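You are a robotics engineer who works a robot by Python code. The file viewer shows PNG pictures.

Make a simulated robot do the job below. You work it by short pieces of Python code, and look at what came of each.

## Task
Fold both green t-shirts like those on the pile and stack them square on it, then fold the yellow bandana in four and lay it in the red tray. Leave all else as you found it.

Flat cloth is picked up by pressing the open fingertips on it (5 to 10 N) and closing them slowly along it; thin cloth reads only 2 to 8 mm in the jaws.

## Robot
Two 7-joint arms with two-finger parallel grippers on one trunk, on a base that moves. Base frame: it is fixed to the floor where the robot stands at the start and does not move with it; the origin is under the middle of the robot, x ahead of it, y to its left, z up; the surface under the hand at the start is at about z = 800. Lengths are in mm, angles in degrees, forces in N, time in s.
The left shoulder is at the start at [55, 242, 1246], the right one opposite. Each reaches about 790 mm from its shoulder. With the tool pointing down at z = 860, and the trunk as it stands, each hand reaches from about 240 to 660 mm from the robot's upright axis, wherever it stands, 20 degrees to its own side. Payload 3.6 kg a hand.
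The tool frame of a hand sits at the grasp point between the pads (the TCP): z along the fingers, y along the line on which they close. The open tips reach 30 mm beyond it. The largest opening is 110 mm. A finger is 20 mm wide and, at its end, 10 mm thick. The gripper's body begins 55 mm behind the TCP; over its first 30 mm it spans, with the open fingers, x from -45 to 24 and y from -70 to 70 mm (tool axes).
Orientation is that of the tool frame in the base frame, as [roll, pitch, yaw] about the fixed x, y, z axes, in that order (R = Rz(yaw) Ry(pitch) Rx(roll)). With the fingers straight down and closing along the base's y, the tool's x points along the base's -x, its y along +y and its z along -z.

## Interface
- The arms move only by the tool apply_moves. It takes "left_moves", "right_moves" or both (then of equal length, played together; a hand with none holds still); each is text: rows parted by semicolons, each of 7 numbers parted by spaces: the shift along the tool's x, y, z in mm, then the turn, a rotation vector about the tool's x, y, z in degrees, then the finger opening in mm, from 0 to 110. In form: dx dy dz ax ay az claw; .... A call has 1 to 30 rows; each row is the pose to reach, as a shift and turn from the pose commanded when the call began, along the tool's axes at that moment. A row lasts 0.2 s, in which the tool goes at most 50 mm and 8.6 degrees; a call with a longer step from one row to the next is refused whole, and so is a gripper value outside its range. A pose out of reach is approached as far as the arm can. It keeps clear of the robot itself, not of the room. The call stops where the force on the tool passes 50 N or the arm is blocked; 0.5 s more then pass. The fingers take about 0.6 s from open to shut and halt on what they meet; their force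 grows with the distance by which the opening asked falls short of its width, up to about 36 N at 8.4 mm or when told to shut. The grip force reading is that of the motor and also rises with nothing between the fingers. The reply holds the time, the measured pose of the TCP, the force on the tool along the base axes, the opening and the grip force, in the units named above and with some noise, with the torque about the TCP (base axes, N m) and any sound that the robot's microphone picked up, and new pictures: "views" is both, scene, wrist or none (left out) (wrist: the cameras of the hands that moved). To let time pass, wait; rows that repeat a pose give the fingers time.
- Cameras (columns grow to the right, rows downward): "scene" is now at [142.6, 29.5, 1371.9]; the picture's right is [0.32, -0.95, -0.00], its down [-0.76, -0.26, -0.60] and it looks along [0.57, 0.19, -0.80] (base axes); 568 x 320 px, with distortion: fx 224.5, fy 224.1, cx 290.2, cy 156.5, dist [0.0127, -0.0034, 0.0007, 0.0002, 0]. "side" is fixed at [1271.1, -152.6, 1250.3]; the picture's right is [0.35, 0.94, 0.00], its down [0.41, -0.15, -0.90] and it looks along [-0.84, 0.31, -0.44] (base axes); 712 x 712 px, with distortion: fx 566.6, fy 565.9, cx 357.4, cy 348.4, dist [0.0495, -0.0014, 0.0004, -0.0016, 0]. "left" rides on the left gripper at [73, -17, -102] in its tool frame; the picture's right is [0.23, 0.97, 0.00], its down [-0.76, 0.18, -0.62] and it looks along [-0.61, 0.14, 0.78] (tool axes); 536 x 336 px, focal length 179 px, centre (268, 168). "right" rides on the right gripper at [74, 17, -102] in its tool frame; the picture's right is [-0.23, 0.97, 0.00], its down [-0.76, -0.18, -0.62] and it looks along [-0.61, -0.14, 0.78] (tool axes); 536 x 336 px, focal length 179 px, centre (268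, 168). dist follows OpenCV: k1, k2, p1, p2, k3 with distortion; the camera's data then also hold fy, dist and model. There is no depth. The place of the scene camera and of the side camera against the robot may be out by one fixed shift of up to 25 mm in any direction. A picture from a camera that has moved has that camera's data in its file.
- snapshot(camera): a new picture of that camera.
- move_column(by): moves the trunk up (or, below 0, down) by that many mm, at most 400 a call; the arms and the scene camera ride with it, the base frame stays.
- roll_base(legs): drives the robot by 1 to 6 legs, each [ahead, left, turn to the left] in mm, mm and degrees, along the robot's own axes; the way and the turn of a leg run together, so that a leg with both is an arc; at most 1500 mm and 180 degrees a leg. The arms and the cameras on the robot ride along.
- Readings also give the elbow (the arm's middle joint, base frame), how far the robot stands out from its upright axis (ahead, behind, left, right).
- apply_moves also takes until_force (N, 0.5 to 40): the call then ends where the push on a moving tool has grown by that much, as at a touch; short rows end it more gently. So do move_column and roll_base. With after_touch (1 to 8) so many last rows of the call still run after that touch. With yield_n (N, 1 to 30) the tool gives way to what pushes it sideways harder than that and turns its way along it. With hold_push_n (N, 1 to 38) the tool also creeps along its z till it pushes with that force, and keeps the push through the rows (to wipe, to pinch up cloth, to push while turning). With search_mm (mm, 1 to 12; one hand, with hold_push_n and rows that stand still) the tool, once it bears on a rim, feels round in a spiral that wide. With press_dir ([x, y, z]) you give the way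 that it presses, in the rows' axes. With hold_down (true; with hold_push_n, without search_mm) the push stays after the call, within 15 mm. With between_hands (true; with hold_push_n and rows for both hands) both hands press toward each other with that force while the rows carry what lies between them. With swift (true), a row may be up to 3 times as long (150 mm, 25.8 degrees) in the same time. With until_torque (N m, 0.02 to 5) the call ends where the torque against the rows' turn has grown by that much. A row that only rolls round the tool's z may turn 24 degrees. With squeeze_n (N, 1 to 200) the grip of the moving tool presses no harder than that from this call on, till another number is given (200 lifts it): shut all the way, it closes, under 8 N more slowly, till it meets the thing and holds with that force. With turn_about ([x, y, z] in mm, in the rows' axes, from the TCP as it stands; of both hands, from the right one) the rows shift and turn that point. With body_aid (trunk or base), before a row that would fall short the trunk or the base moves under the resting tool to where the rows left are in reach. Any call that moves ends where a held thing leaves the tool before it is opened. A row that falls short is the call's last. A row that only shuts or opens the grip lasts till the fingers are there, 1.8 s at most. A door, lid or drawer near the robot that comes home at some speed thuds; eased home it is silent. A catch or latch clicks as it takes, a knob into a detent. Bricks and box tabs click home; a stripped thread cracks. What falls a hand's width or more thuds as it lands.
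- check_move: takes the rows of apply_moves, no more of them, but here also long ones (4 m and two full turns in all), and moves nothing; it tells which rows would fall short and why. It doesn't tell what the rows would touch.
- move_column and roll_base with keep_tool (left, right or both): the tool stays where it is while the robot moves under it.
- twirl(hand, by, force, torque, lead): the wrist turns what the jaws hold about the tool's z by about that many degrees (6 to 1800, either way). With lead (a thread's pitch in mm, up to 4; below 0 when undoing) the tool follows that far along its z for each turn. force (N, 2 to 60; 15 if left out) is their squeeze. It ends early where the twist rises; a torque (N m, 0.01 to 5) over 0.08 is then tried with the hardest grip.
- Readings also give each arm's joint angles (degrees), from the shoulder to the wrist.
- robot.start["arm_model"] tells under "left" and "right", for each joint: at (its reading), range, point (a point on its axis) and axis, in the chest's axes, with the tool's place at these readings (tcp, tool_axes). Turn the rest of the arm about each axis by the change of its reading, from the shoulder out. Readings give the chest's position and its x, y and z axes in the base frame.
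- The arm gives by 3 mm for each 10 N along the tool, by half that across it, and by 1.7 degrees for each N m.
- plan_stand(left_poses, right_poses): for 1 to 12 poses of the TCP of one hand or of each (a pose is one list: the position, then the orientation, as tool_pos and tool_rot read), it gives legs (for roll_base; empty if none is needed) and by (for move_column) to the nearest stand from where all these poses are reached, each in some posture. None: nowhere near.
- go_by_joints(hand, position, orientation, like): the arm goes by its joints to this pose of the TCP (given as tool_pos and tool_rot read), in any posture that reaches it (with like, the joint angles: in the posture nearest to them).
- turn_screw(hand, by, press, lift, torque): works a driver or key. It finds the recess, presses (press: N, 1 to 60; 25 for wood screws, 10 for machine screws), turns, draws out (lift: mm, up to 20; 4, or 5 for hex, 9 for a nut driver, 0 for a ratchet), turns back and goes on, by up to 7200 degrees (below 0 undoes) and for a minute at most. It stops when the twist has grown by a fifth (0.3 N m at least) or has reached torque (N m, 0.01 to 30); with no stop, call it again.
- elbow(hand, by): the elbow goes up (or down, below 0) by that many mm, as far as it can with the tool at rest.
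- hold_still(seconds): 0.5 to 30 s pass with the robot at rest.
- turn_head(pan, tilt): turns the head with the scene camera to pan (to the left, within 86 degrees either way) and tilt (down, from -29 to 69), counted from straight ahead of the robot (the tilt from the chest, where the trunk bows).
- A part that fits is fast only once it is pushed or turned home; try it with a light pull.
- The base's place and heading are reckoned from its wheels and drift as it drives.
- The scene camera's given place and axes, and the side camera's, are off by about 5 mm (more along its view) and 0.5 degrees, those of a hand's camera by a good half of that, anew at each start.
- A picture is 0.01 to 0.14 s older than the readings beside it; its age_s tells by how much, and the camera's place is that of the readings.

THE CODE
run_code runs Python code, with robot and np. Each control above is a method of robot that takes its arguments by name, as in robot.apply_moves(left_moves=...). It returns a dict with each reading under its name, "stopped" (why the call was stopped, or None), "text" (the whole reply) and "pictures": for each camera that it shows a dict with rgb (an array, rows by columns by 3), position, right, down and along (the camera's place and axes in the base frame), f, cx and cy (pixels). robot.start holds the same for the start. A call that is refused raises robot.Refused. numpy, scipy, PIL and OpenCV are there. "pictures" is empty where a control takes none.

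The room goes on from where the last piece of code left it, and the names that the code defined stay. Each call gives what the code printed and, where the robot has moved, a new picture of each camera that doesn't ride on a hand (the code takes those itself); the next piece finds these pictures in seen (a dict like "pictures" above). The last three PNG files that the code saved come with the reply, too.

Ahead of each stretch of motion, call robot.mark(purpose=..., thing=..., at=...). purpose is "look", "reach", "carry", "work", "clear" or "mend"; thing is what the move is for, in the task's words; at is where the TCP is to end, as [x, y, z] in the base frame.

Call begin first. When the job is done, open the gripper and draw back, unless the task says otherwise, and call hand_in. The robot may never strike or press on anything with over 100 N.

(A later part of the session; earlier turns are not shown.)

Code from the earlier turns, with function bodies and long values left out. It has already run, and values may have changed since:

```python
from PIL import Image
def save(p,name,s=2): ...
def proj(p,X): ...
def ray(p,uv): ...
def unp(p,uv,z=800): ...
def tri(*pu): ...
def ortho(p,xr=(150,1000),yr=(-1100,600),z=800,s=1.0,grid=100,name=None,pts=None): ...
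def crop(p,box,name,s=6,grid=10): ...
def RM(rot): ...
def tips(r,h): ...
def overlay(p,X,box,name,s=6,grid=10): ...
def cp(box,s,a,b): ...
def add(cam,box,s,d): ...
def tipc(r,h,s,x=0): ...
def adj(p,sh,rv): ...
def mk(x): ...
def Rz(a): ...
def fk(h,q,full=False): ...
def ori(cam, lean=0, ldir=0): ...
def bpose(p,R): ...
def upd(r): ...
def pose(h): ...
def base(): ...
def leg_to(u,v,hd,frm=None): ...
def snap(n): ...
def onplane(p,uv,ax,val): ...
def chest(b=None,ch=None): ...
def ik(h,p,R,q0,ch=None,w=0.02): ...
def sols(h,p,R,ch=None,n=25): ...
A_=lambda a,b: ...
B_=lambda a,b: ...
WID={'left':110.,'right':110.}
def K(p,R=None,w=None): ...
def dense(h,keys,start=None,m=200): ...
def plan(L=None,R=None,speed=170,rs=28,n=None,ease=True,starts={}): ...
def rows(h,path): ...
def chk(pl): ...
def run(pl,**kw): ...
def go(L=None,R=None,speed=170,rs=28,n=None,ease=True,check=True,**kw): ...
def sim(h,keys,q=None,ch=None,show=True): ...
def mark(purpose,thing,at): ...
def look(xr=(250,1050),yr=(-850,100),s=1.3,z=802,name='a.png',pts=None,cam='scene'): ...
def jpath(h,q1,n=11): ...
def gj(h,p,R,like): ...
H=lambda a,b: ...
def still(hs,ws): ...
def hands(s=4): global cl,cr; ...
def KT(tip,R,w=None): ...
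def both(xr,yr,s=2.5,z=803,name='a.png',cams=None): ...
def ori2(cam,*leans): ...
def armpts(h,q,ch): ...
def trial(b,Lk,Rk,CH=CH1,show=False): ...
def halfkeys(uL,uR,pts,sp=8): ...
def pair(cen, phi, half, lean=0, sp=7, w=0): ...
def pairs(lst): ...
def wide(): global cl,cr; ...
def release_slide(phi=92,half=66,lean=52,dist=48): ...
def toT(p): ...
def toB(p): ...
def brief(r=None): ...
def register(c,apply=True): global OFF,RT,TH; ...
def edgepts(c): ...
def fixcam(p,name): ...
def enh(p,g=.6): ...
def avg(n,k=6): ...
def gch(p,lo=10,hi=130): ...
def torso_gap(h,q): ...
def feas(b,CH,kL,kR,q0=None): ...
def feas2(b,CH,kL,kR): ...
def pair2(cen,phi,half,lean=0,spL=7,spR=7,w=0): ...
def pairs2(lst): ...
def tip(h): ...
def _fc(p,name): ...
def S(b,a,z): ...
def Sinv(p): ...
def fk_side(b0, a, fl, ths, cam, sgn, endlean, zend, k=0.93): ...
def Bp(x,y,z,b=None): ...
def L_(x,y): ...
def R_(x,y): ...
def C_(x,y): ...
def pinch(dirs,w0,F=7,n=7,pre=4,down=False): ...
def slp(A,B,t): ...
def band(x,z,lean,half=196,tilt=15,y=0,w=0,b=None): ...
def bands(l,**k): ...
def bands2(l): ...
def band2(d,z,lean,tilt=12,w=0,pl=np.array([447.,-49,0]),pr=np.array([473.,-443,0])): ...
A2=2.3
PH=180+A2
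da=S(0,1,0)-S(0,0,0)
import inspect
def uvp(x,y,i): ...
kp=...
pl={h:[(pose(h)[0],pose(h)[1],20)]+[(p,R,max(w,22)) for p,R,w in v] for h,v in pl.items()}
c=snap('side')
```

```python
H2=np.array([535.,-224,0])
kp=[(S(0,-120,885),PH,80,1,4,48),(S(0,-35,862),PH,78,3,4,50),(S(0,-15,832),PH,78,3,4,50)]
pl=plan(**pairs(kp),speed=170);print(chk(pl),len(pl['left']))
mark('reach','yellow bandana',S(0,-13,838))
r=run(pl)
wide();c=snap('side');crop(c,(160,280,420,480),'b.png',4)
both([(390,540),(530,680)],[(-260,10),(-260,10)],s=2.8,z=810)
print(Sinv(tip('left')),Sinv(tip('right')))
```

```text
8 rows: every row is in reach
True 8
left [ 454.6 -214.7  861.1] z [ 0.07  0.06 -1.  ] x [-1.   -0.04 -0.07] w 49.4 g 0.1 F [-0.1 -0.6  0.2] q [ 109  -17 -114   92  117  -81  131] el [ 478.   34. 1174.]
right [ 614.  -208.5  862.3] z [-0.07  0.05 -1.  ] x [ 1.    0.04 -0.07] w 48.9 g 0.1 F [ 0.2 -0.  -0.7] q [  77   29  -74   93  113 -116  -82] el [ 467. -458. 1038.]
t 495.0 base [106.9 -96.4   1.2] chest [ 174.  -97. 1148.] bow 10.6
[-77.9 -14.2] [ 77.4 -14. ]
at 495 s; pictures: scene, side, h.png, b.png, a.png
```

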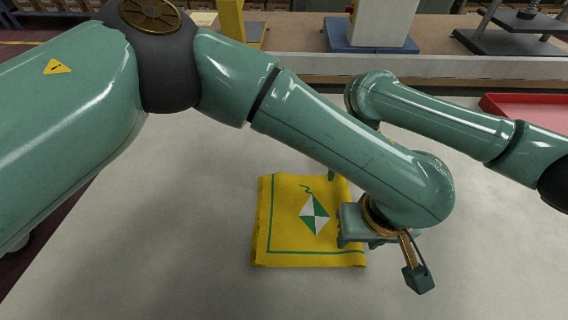

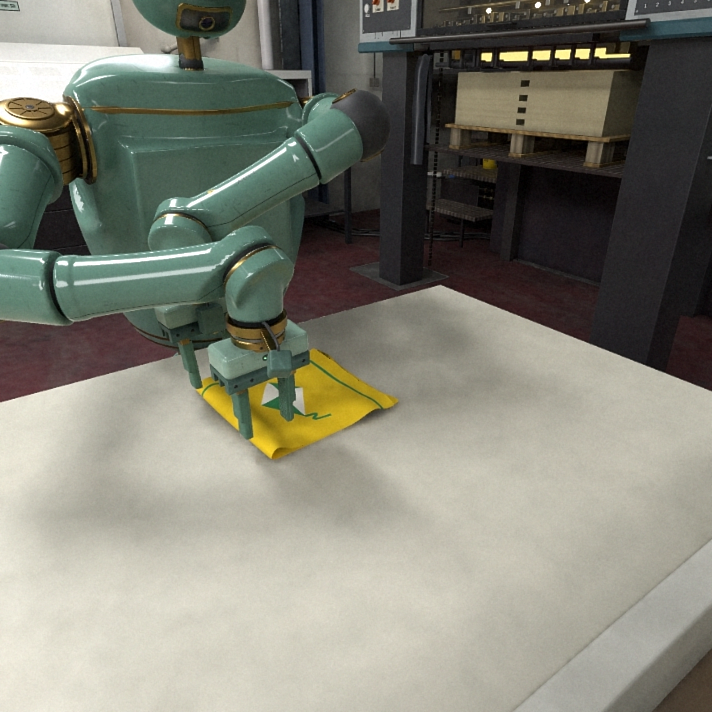

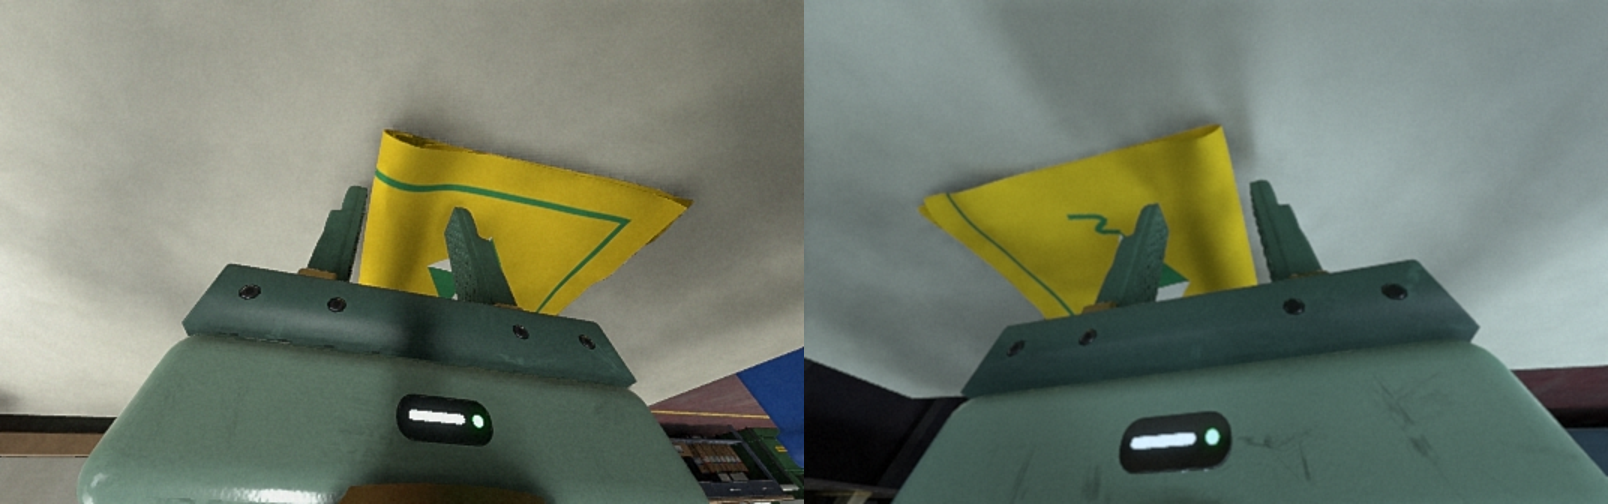

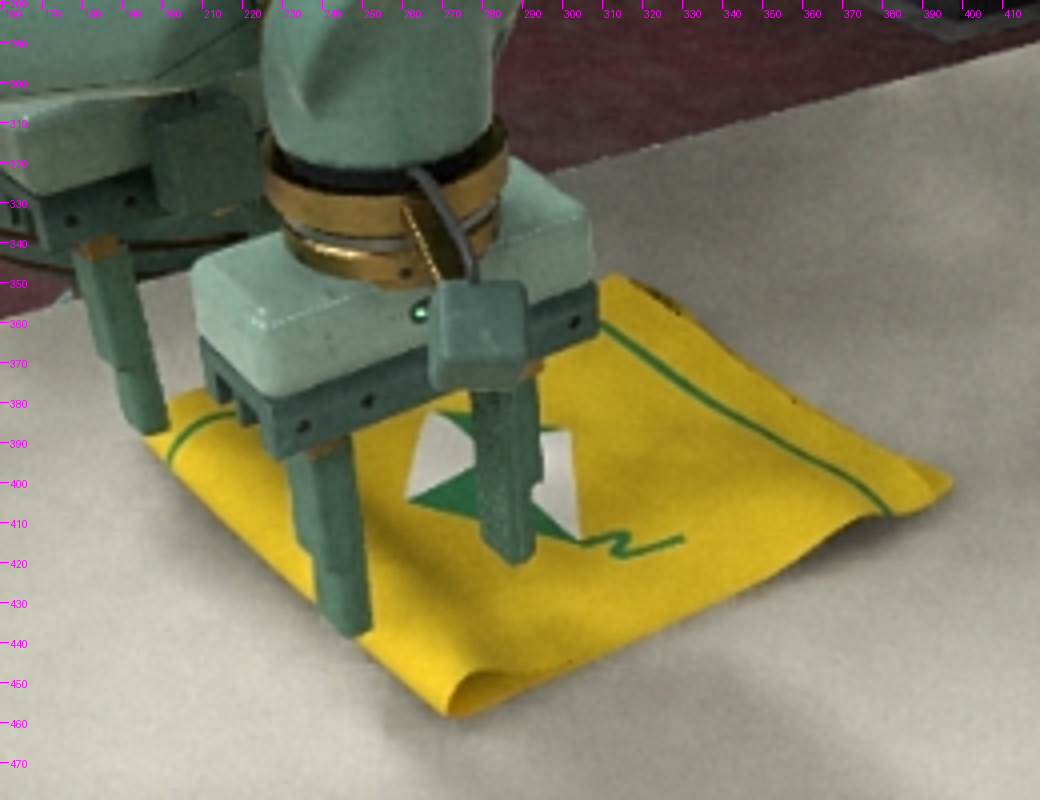

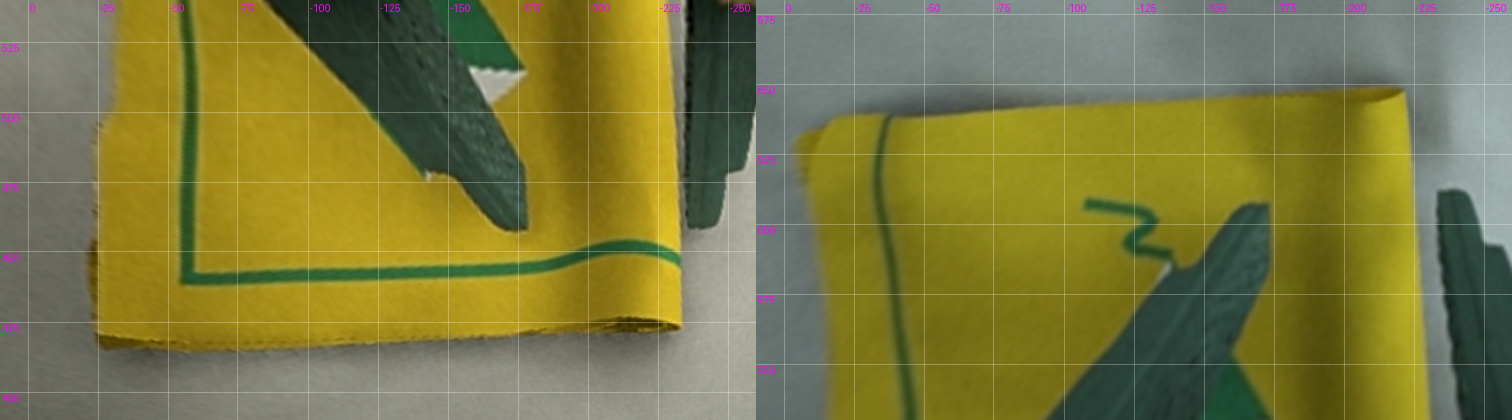

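```python
mark('reach','yellow bandana',S(0,-12,838))
r=go(**pairs([(S(0,-10,822),PH,78,3,4,50),(S(0,-10,809),PH,78,3,4,50)]),speed=70)
ws=[50]*4+[43,36,29,22,15,8,0,0,0]
pl={}
for h in('left','right'):
    p,R=pose(h);pl[h]=[(p-da*min(50-x,44)/2,R,x) for x in ws]
mark('reach','yellow bandana',S(0,-33,835))
r=upd(robot.apply_moves(**{h+'_moves':rows(h,p) for h,p in pl.items()},hold_push_n=7));WID['left']=WID['right']=0.;brief(r)
hands();c=snap('side');crop(c,(160,280,420,480),'b.png',4)
print(tip('left'),tip('right'),Sinv(tip('left')),Sinv(tip('right')))
```

```text
2 rows: every row is in reach
left [ 454.9 -218.   838.1] z [ 0.07  0.06 -1.  ] x [-1.   -0.04 -0.07] w 49.4 g 0.0 F [ 0.3 -0.7 -0.1] q [ 103  -18 -114   90  113  -83  132] el [ 480.   33. 1145.]
right [ 614.4 -212.1  838.6] z [-0.07  0.04 -1.  ] x [ 1.    0.05 -0.07] w 48.9 g 0.1 F [ 0.2 -0.7 -0.6] q [  74   29  -74   92  109 -114  -84] el [ 462. -457. 1024.]
t 495.8 base [106.9 -96.4   1.2] chest [ 174.  -97. 1148.] bow 10.6
left [ 455.8 -196.2  836.6] z [ 0.08  0.05 -1.  ] x [-1.   -0.03 -0.08] w 3.8 g 36.1 F [6.2 0.4 6.9] q [ 104  -14 -114   94  111  -82  133] el [ 486.   52. 1149.]
right [ 612.1 -189.4  835.6] z [-0.07  0.05 -1.  ] x [ 1.    0.04 -0.07] w 7.8 g 4.9 F [-4.5 -1.8  6.4] q [  74   26  -74   90  108 -113  -83] el [ 467. -441. 1021.]
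t 498.8 base [106.9 -96.3   1.2] chest [ 173.  -97. 1148.] bow 10.6
[ 458.03 -194.61  806.73] [ 609.93 -187.85  805.72] [-75.7 -32.5] [ 76.3 -33.1]
at 499 s; pictures: scene, side, h.png, b.png
```

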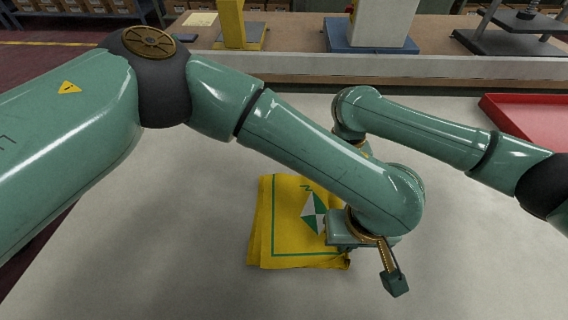

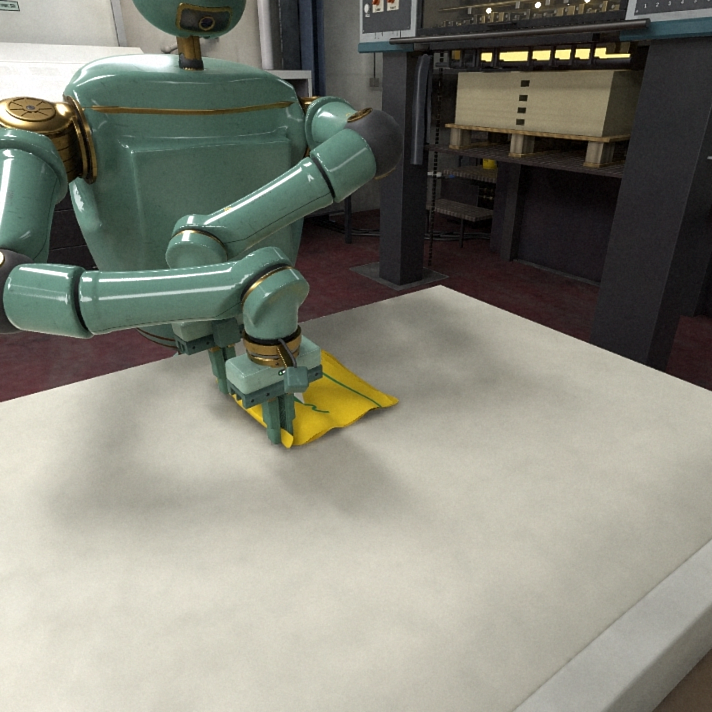

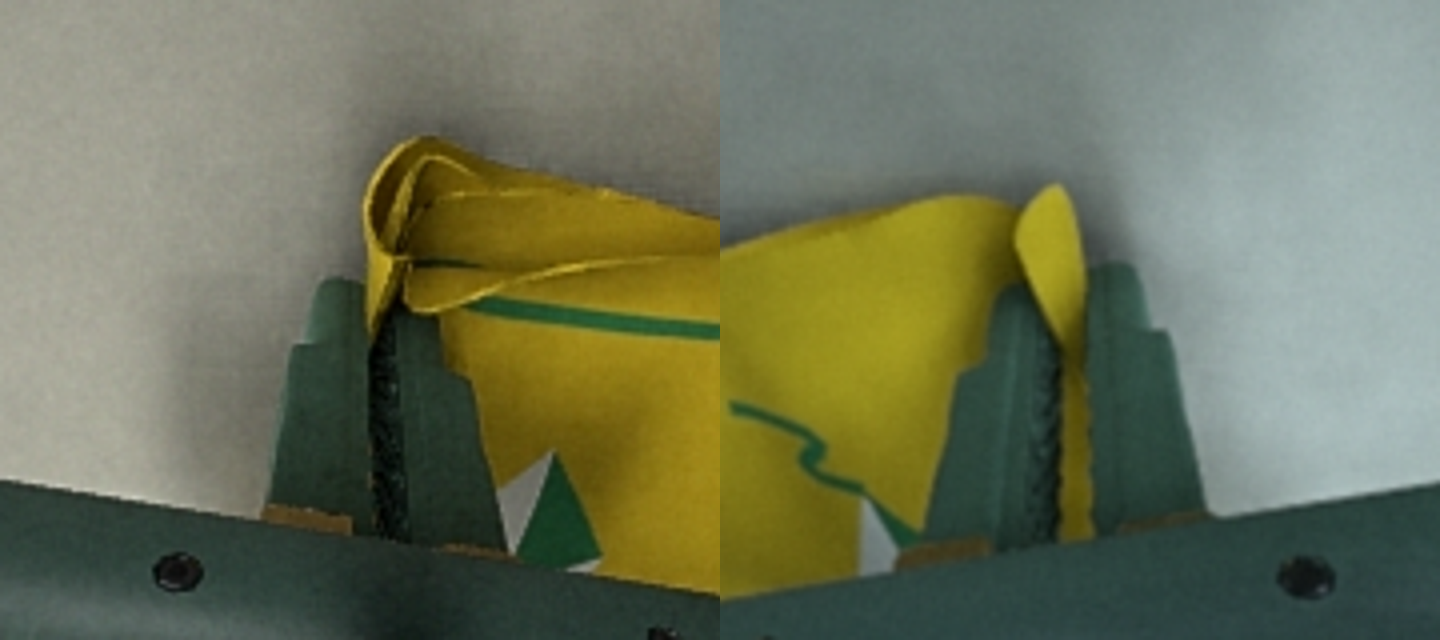

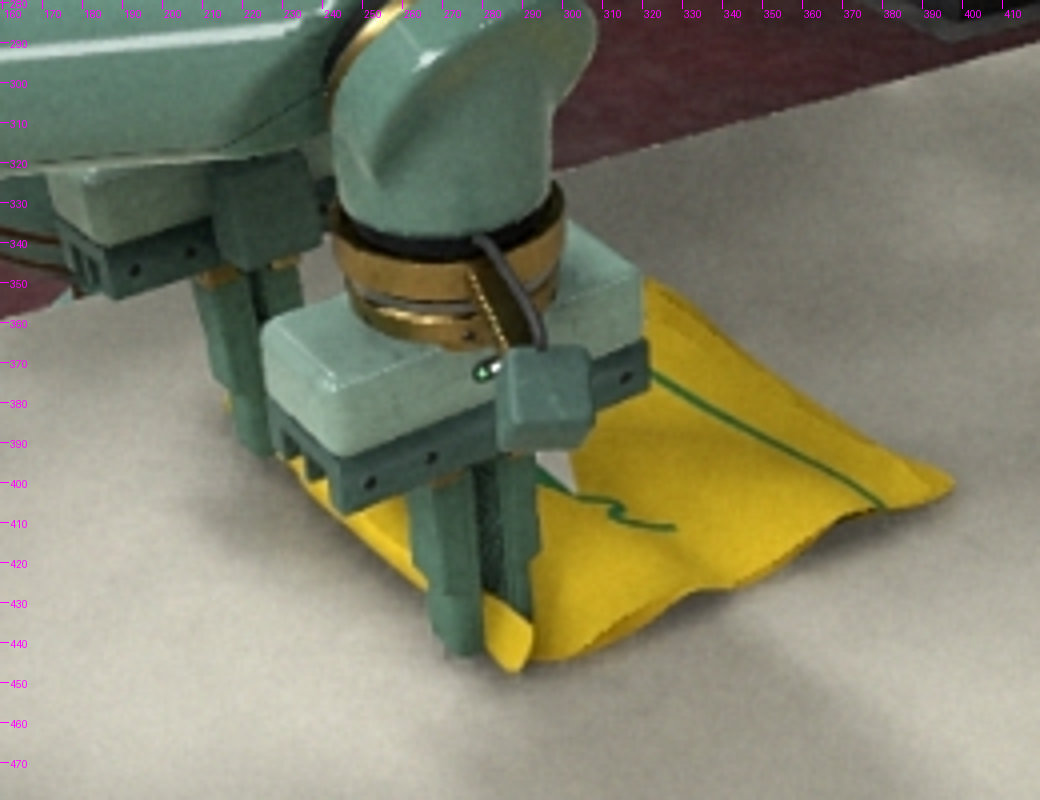

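```python
r=upd(robot.apply_moves(right_moves='0 0 0 0 0 0 4.5;0 0 0 0 0 0 0;0 0 0 0 0 0 0'));brief(r)
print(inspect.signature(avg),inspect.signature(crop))
cl=avg('left');cr=avg('right');cs=avg('scene')
crop(cl,(240,75,400,165),'a.png',9,0) if False else None
Image.fromarray(np.clip(cl['rgb'],0,255).astype(np.uint8)[70:180,240:460]).resize((1540,770),Image.BICUBIC).save('a.png')
Image.fromarray(np.clip(cs['rgb'],0,255).astype(np.uint8)[160:290,230:390]).resize((1120,910),Image.BICUBIC).save('b.png')
```

```text
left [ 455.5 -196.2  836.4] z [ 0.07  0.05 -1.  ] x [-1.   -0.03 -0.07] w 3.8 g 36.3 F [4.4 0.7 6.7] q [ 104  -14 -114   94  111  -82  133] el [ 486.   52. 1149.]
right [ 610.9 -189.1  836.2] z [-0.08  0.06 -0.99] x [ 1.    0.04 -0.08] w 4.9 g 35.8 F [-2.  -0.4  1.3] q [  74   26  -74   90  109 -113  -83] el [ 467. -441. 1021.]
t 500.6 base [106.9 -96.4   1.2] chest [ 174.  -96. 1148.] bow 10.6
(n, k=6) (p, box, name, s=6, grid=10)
at 501 s; pictures: scene, side, a.png, b.png
```

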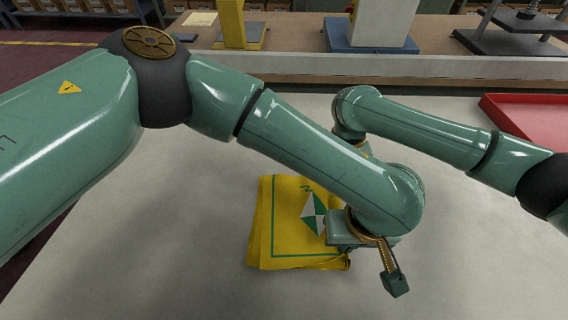

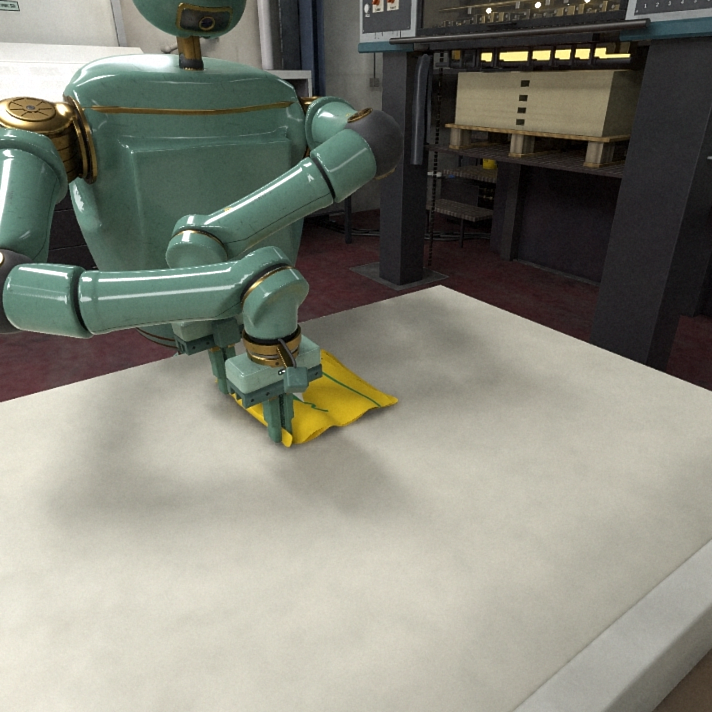

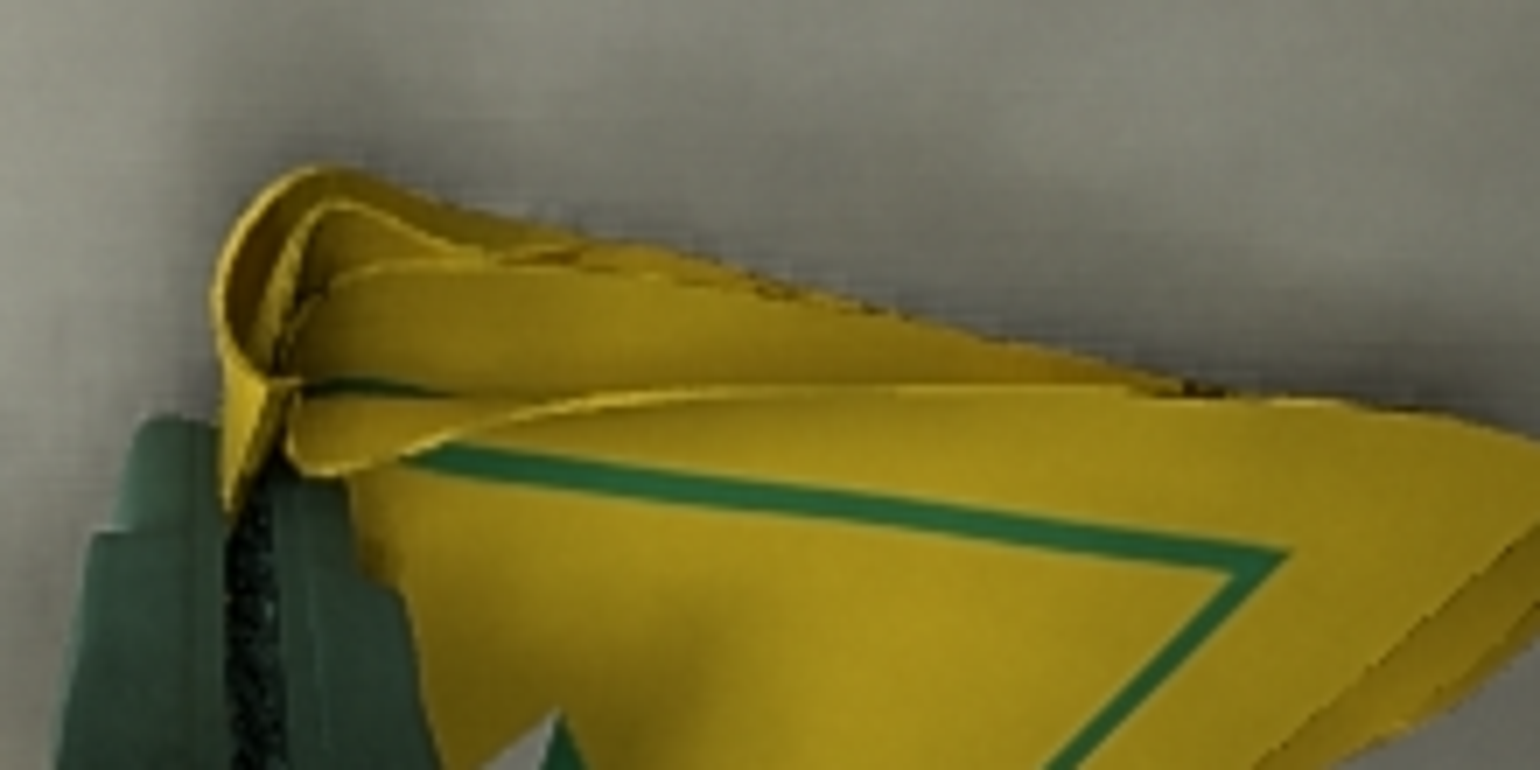

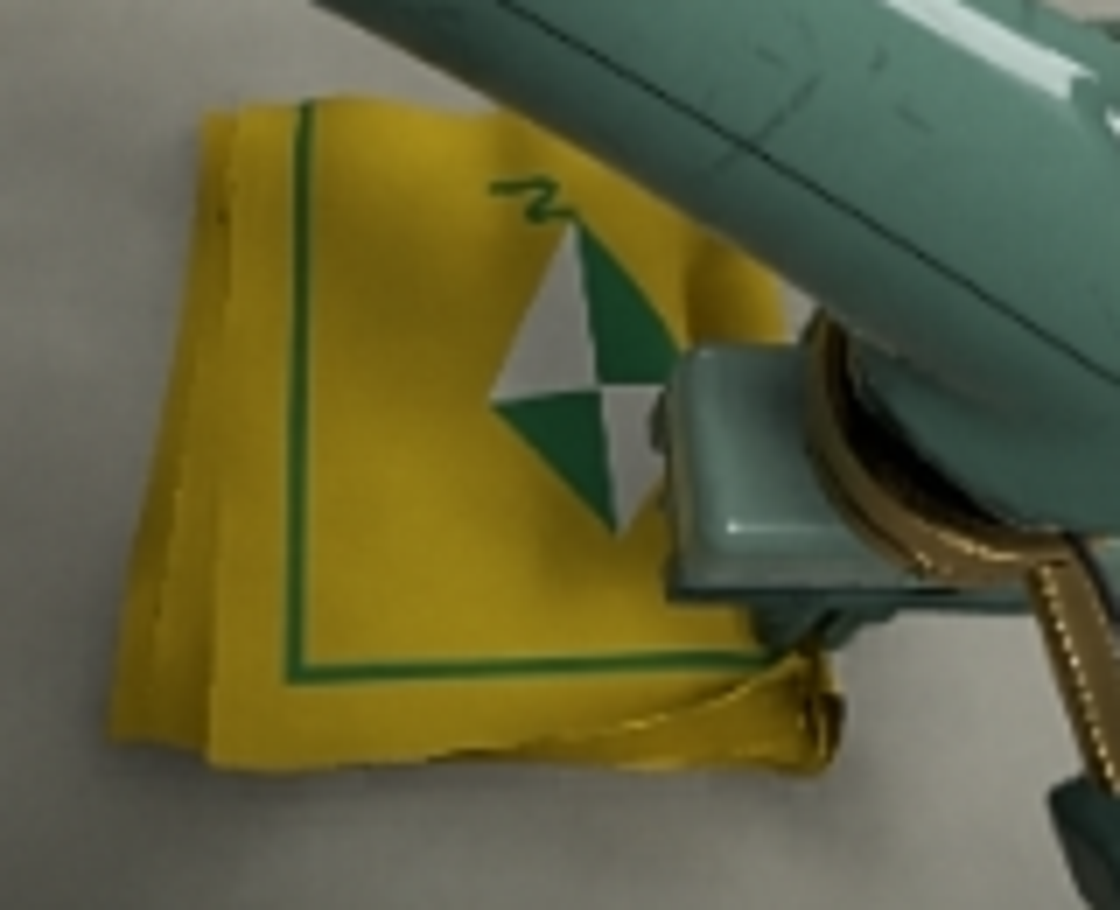

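```python
mark('carry','yellow bandana',S(0,-42,892))
r=go(**pairs([(S(0,-34,825),PH,77,3,4,0),(S(0,-44,862),PH,77,3,4,0)]),speed=70)
cl=avg('left');cr=avg('right');cs=avg('scene')
Image.fromarray(np.clip(cl['rgb'],0,255).astype(np.uint8)[60:190,220:440]).resize((1320,780),Image.BICUBIC).save('a.png')
Image.fromarray(np.clip(cs['rgb'],0,255).astype(np.uint8)[160:290,230:390]).resize((960,780),Image.BICUBIC).save('b.png')
c=snap('side');crop(c,(180,290,420,480),'c.png',4)
```

```text
5 rows: every row is in reach
left [ 453.6 -184.3  889. ] z [ 0.07  0.05 -1.  ] x [-1.   -0.04 -0.07] w 3.8 g 36.0 F [ 2.6 -0.2 -0.4] q [ 111  -10 -110  100  118  -84  134] el [ 489.   69. 1189.]
right [ 613.6 -179.1  887.8] z [-0.07  0.04 -1.  ] x [ 1.    0.04 -0.06] w 4.6 g 36.7 F [-2.4 -0.3 -0.8] q [  81   25  -76   92  117 -118  -77] el [ 481. -437. 1055.]
t 502.0 base [106.9 -96.4   1.2] chest [ 174.  -97. 1148.] bow 10.6
at 502 s; pictures: scene, side, a.png, b.png, c.png
```

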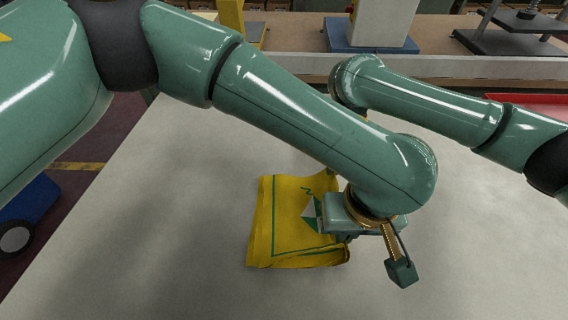

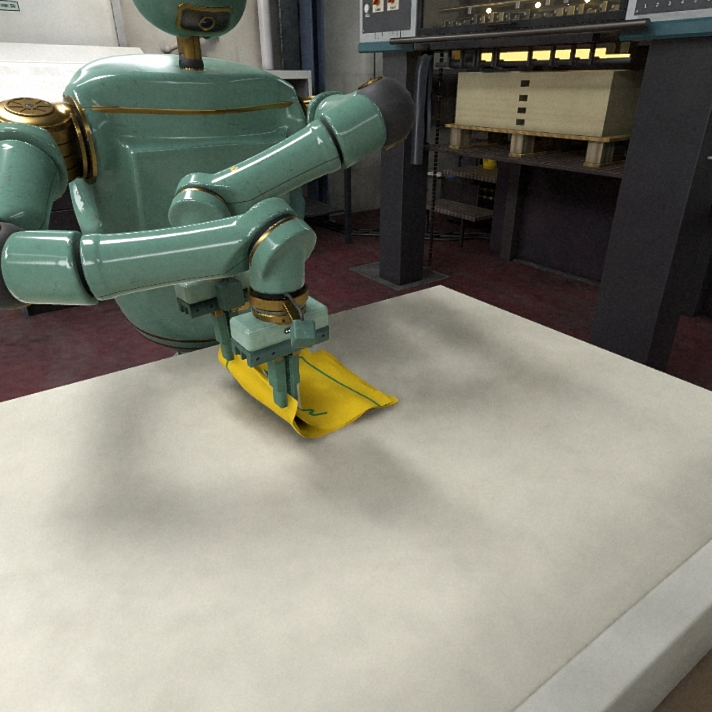

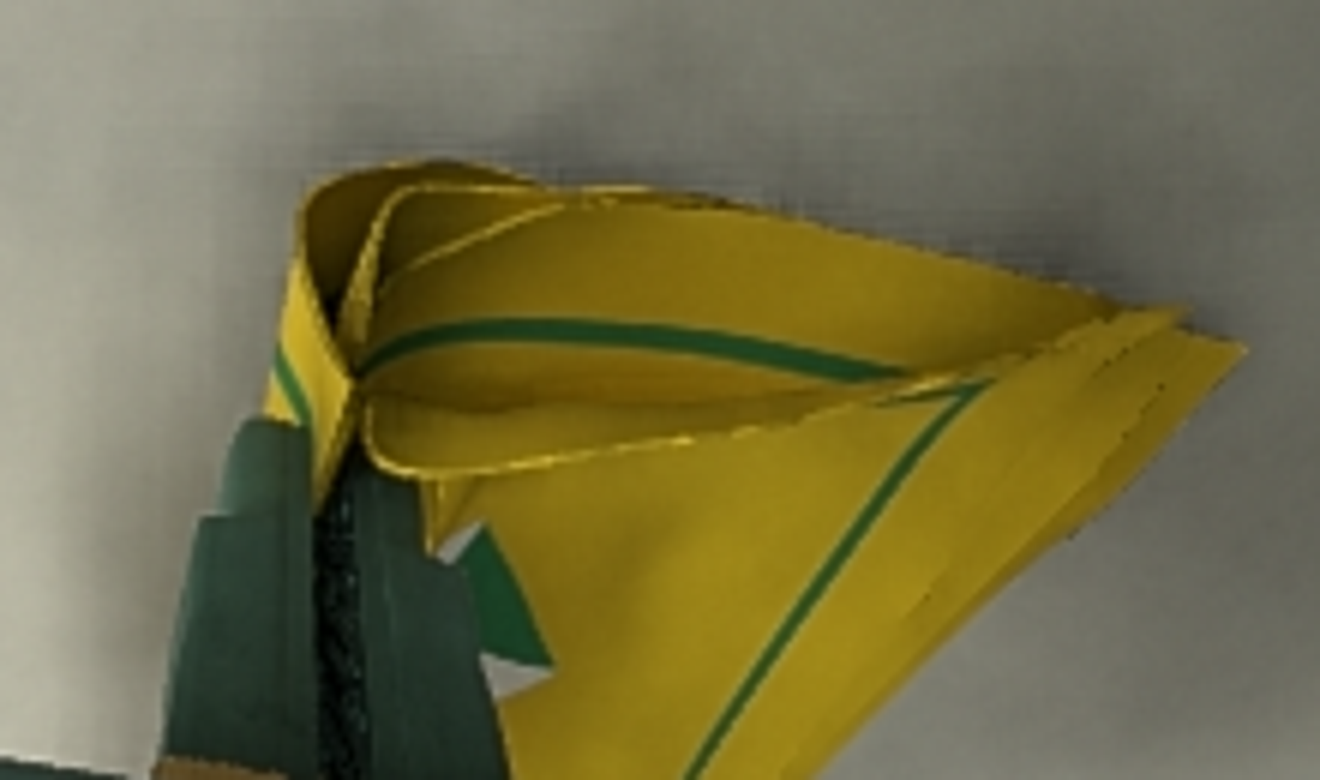

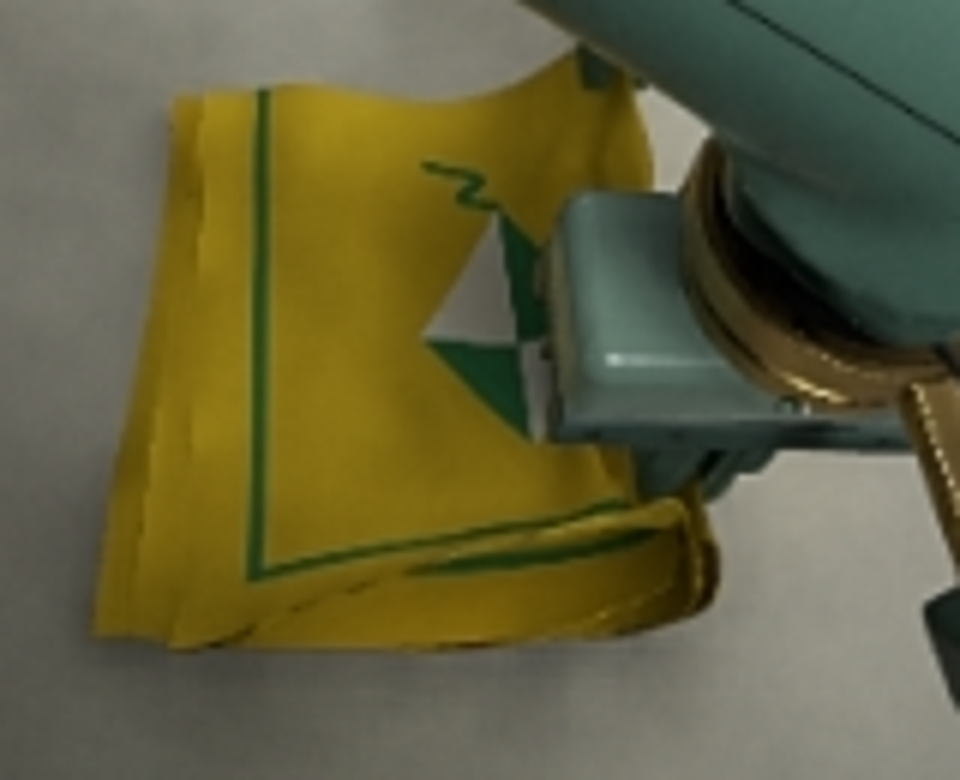

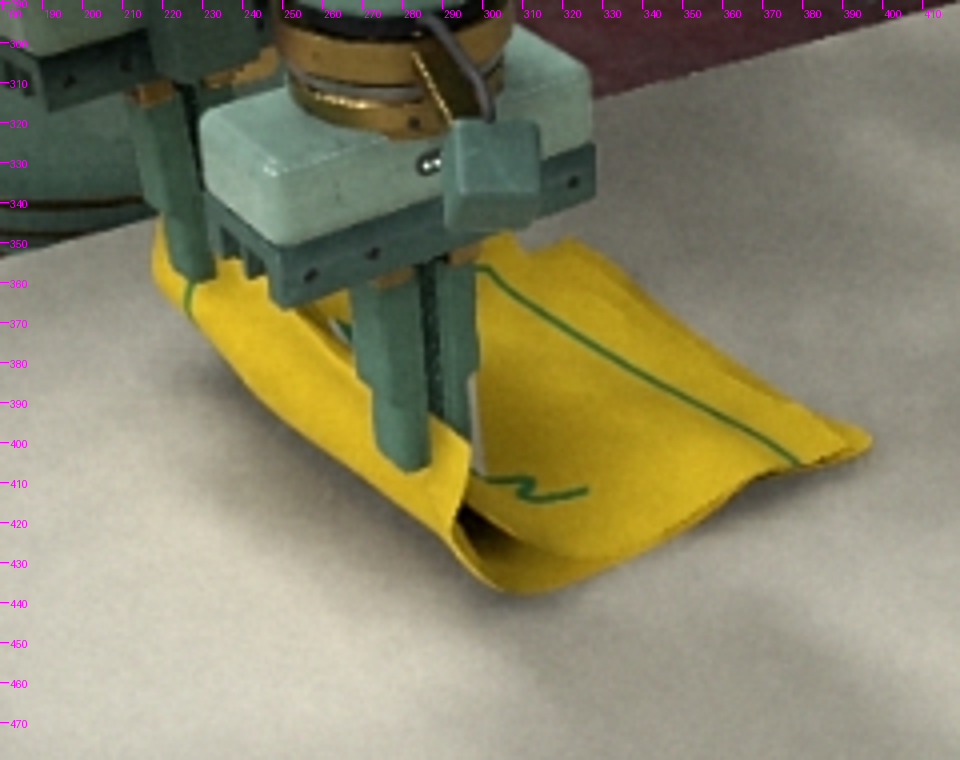

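```python
cs=avg('side',10)
def vplane(c,b,ar=(30,-240),zr=(790,900),s=4):
    aa=np.arange(ar[0],ar[1],-1/s);zz=np.arange(zr[1],zr[0],-1/s);A,Z=np.meshgrid(aa,zz)
    P=H2+b*np.array([np.cos(np.radians(A2)),np.sin(np.radians(A2)),0])+A[...,None]*da+Z[...,None]*np.array([0,0,1.])
    uv=np.array(proj(c,P.reshape(-1,3))).reshape(A.shape+(2,)).astype(np.float32)
    import cv2
    im=Image.fromarray(cv2.remap(np.clip(c['rgb'],0,255).astype(np.uint8),uv[...,0],uv[...,1],cv2.INTER_CUBIC))
    from PIL import ImageDraw
    d=ImageDraw.Draw(im)
    for a in range(int(ar[0]//20*20),ar[1],-20):
        x=(ar[0]-a)*s;d.line([x,0,x,im.height],fill=(255,255,255),width=1) if a%100==0 else d.line([x,0,x,8],fill=(255,0,255));d.text((x+2,8),str(a),fill=(255,0,255))
    for z in range(800,zr[1],20):
        y=(zr[1]-z)*s;d.line([0,y,im.width,y],fill=(255,255,255),width=1);d.text((2,y),str(z),fill=(255,0,255))
    return im
vplane(cs,108,s=5).save('a.png')
cr=avg('right');Image.fromarray(np.clip(cr['rgb'],0,255).astype(np.uint8)[60:190,90:310]).resize((1320,780),Image.BICUBIC).save('b.png')
```

```text
at 502 s; pictures: a.png, b.png
```

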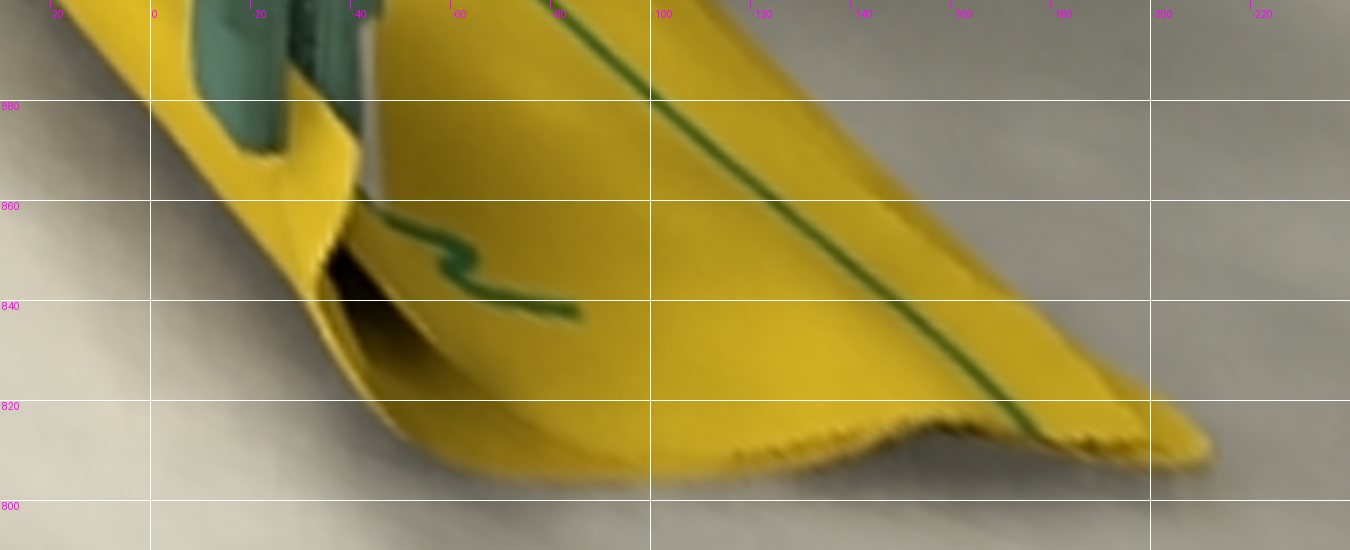

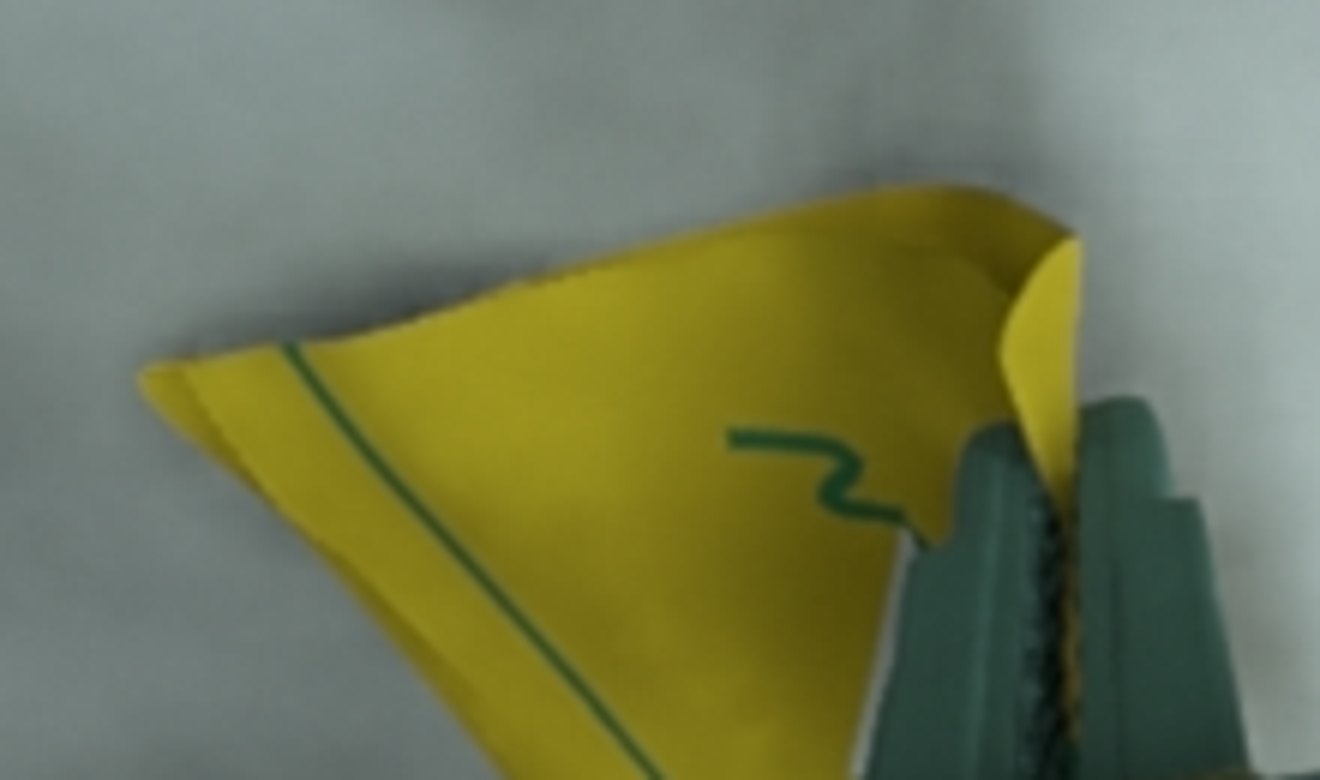

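```python
def near_view(name='a.png'):
    global cl,cr,cs
    cl=avg('left',3);cr=avg('right',3);cs=avg('scene',4);sd=avg('side',3)
    I=Image.new('RGB',(1500,1100))
    I.paste(ortho(cs,xr=(395,675),yr=(-260,30),s=2,z=806,grid=25),(0,0))
    I.paste(Image.fromarray(sd['rgb'][310:470,180:420]).resize((840,560),Image.BICUBIC),(600,0))
    I.paste(Image.fromarray(cl['rgb'][50:210,220:470]).resize((750,480),Image.BICUBIC),(0,580))
    I.paste(Image.fromarray(cr['rgb'][50:210,66:316]).resize((750,480),Image.BICUBIC),(750,580))
    I.save(name)
near_view('b.png')
mark('mend','yellow bandana',S(0,-64,868))
r=go(**pairs([(S(0,-63,840),PH,76,8,4,0)]),speed=50)
near_view('a.png')
```

```text
3 rows: every row is in reach
left [ 454.1 -169.1  870.1] z [ 0.06  0.14 -0.99] x [-1.   -0.03 -0.07] w 3.8 g 36.0 F [ 0.3 -0.5 -0.1] q [ 110  -12 -114   99  120  -86  134] el [ 487.   60. 1184.]
right [ 611.  -161.6  869.6] z [-0.07  0.13 -0.99] x [ 1.    0.05 -0.06] w 4.6 g 36.4 F [-0.3 -0.6 -0.6] q [  77   24  -73   92  112 -112  -81] el [ 475. -433. 1033.]
t 503.1 base [106.9 -96.4   1.2] chest [ 174.  -97. 1149.] bow 10.6
at 503 s; pictures: scene, side, b.png, a.png
```

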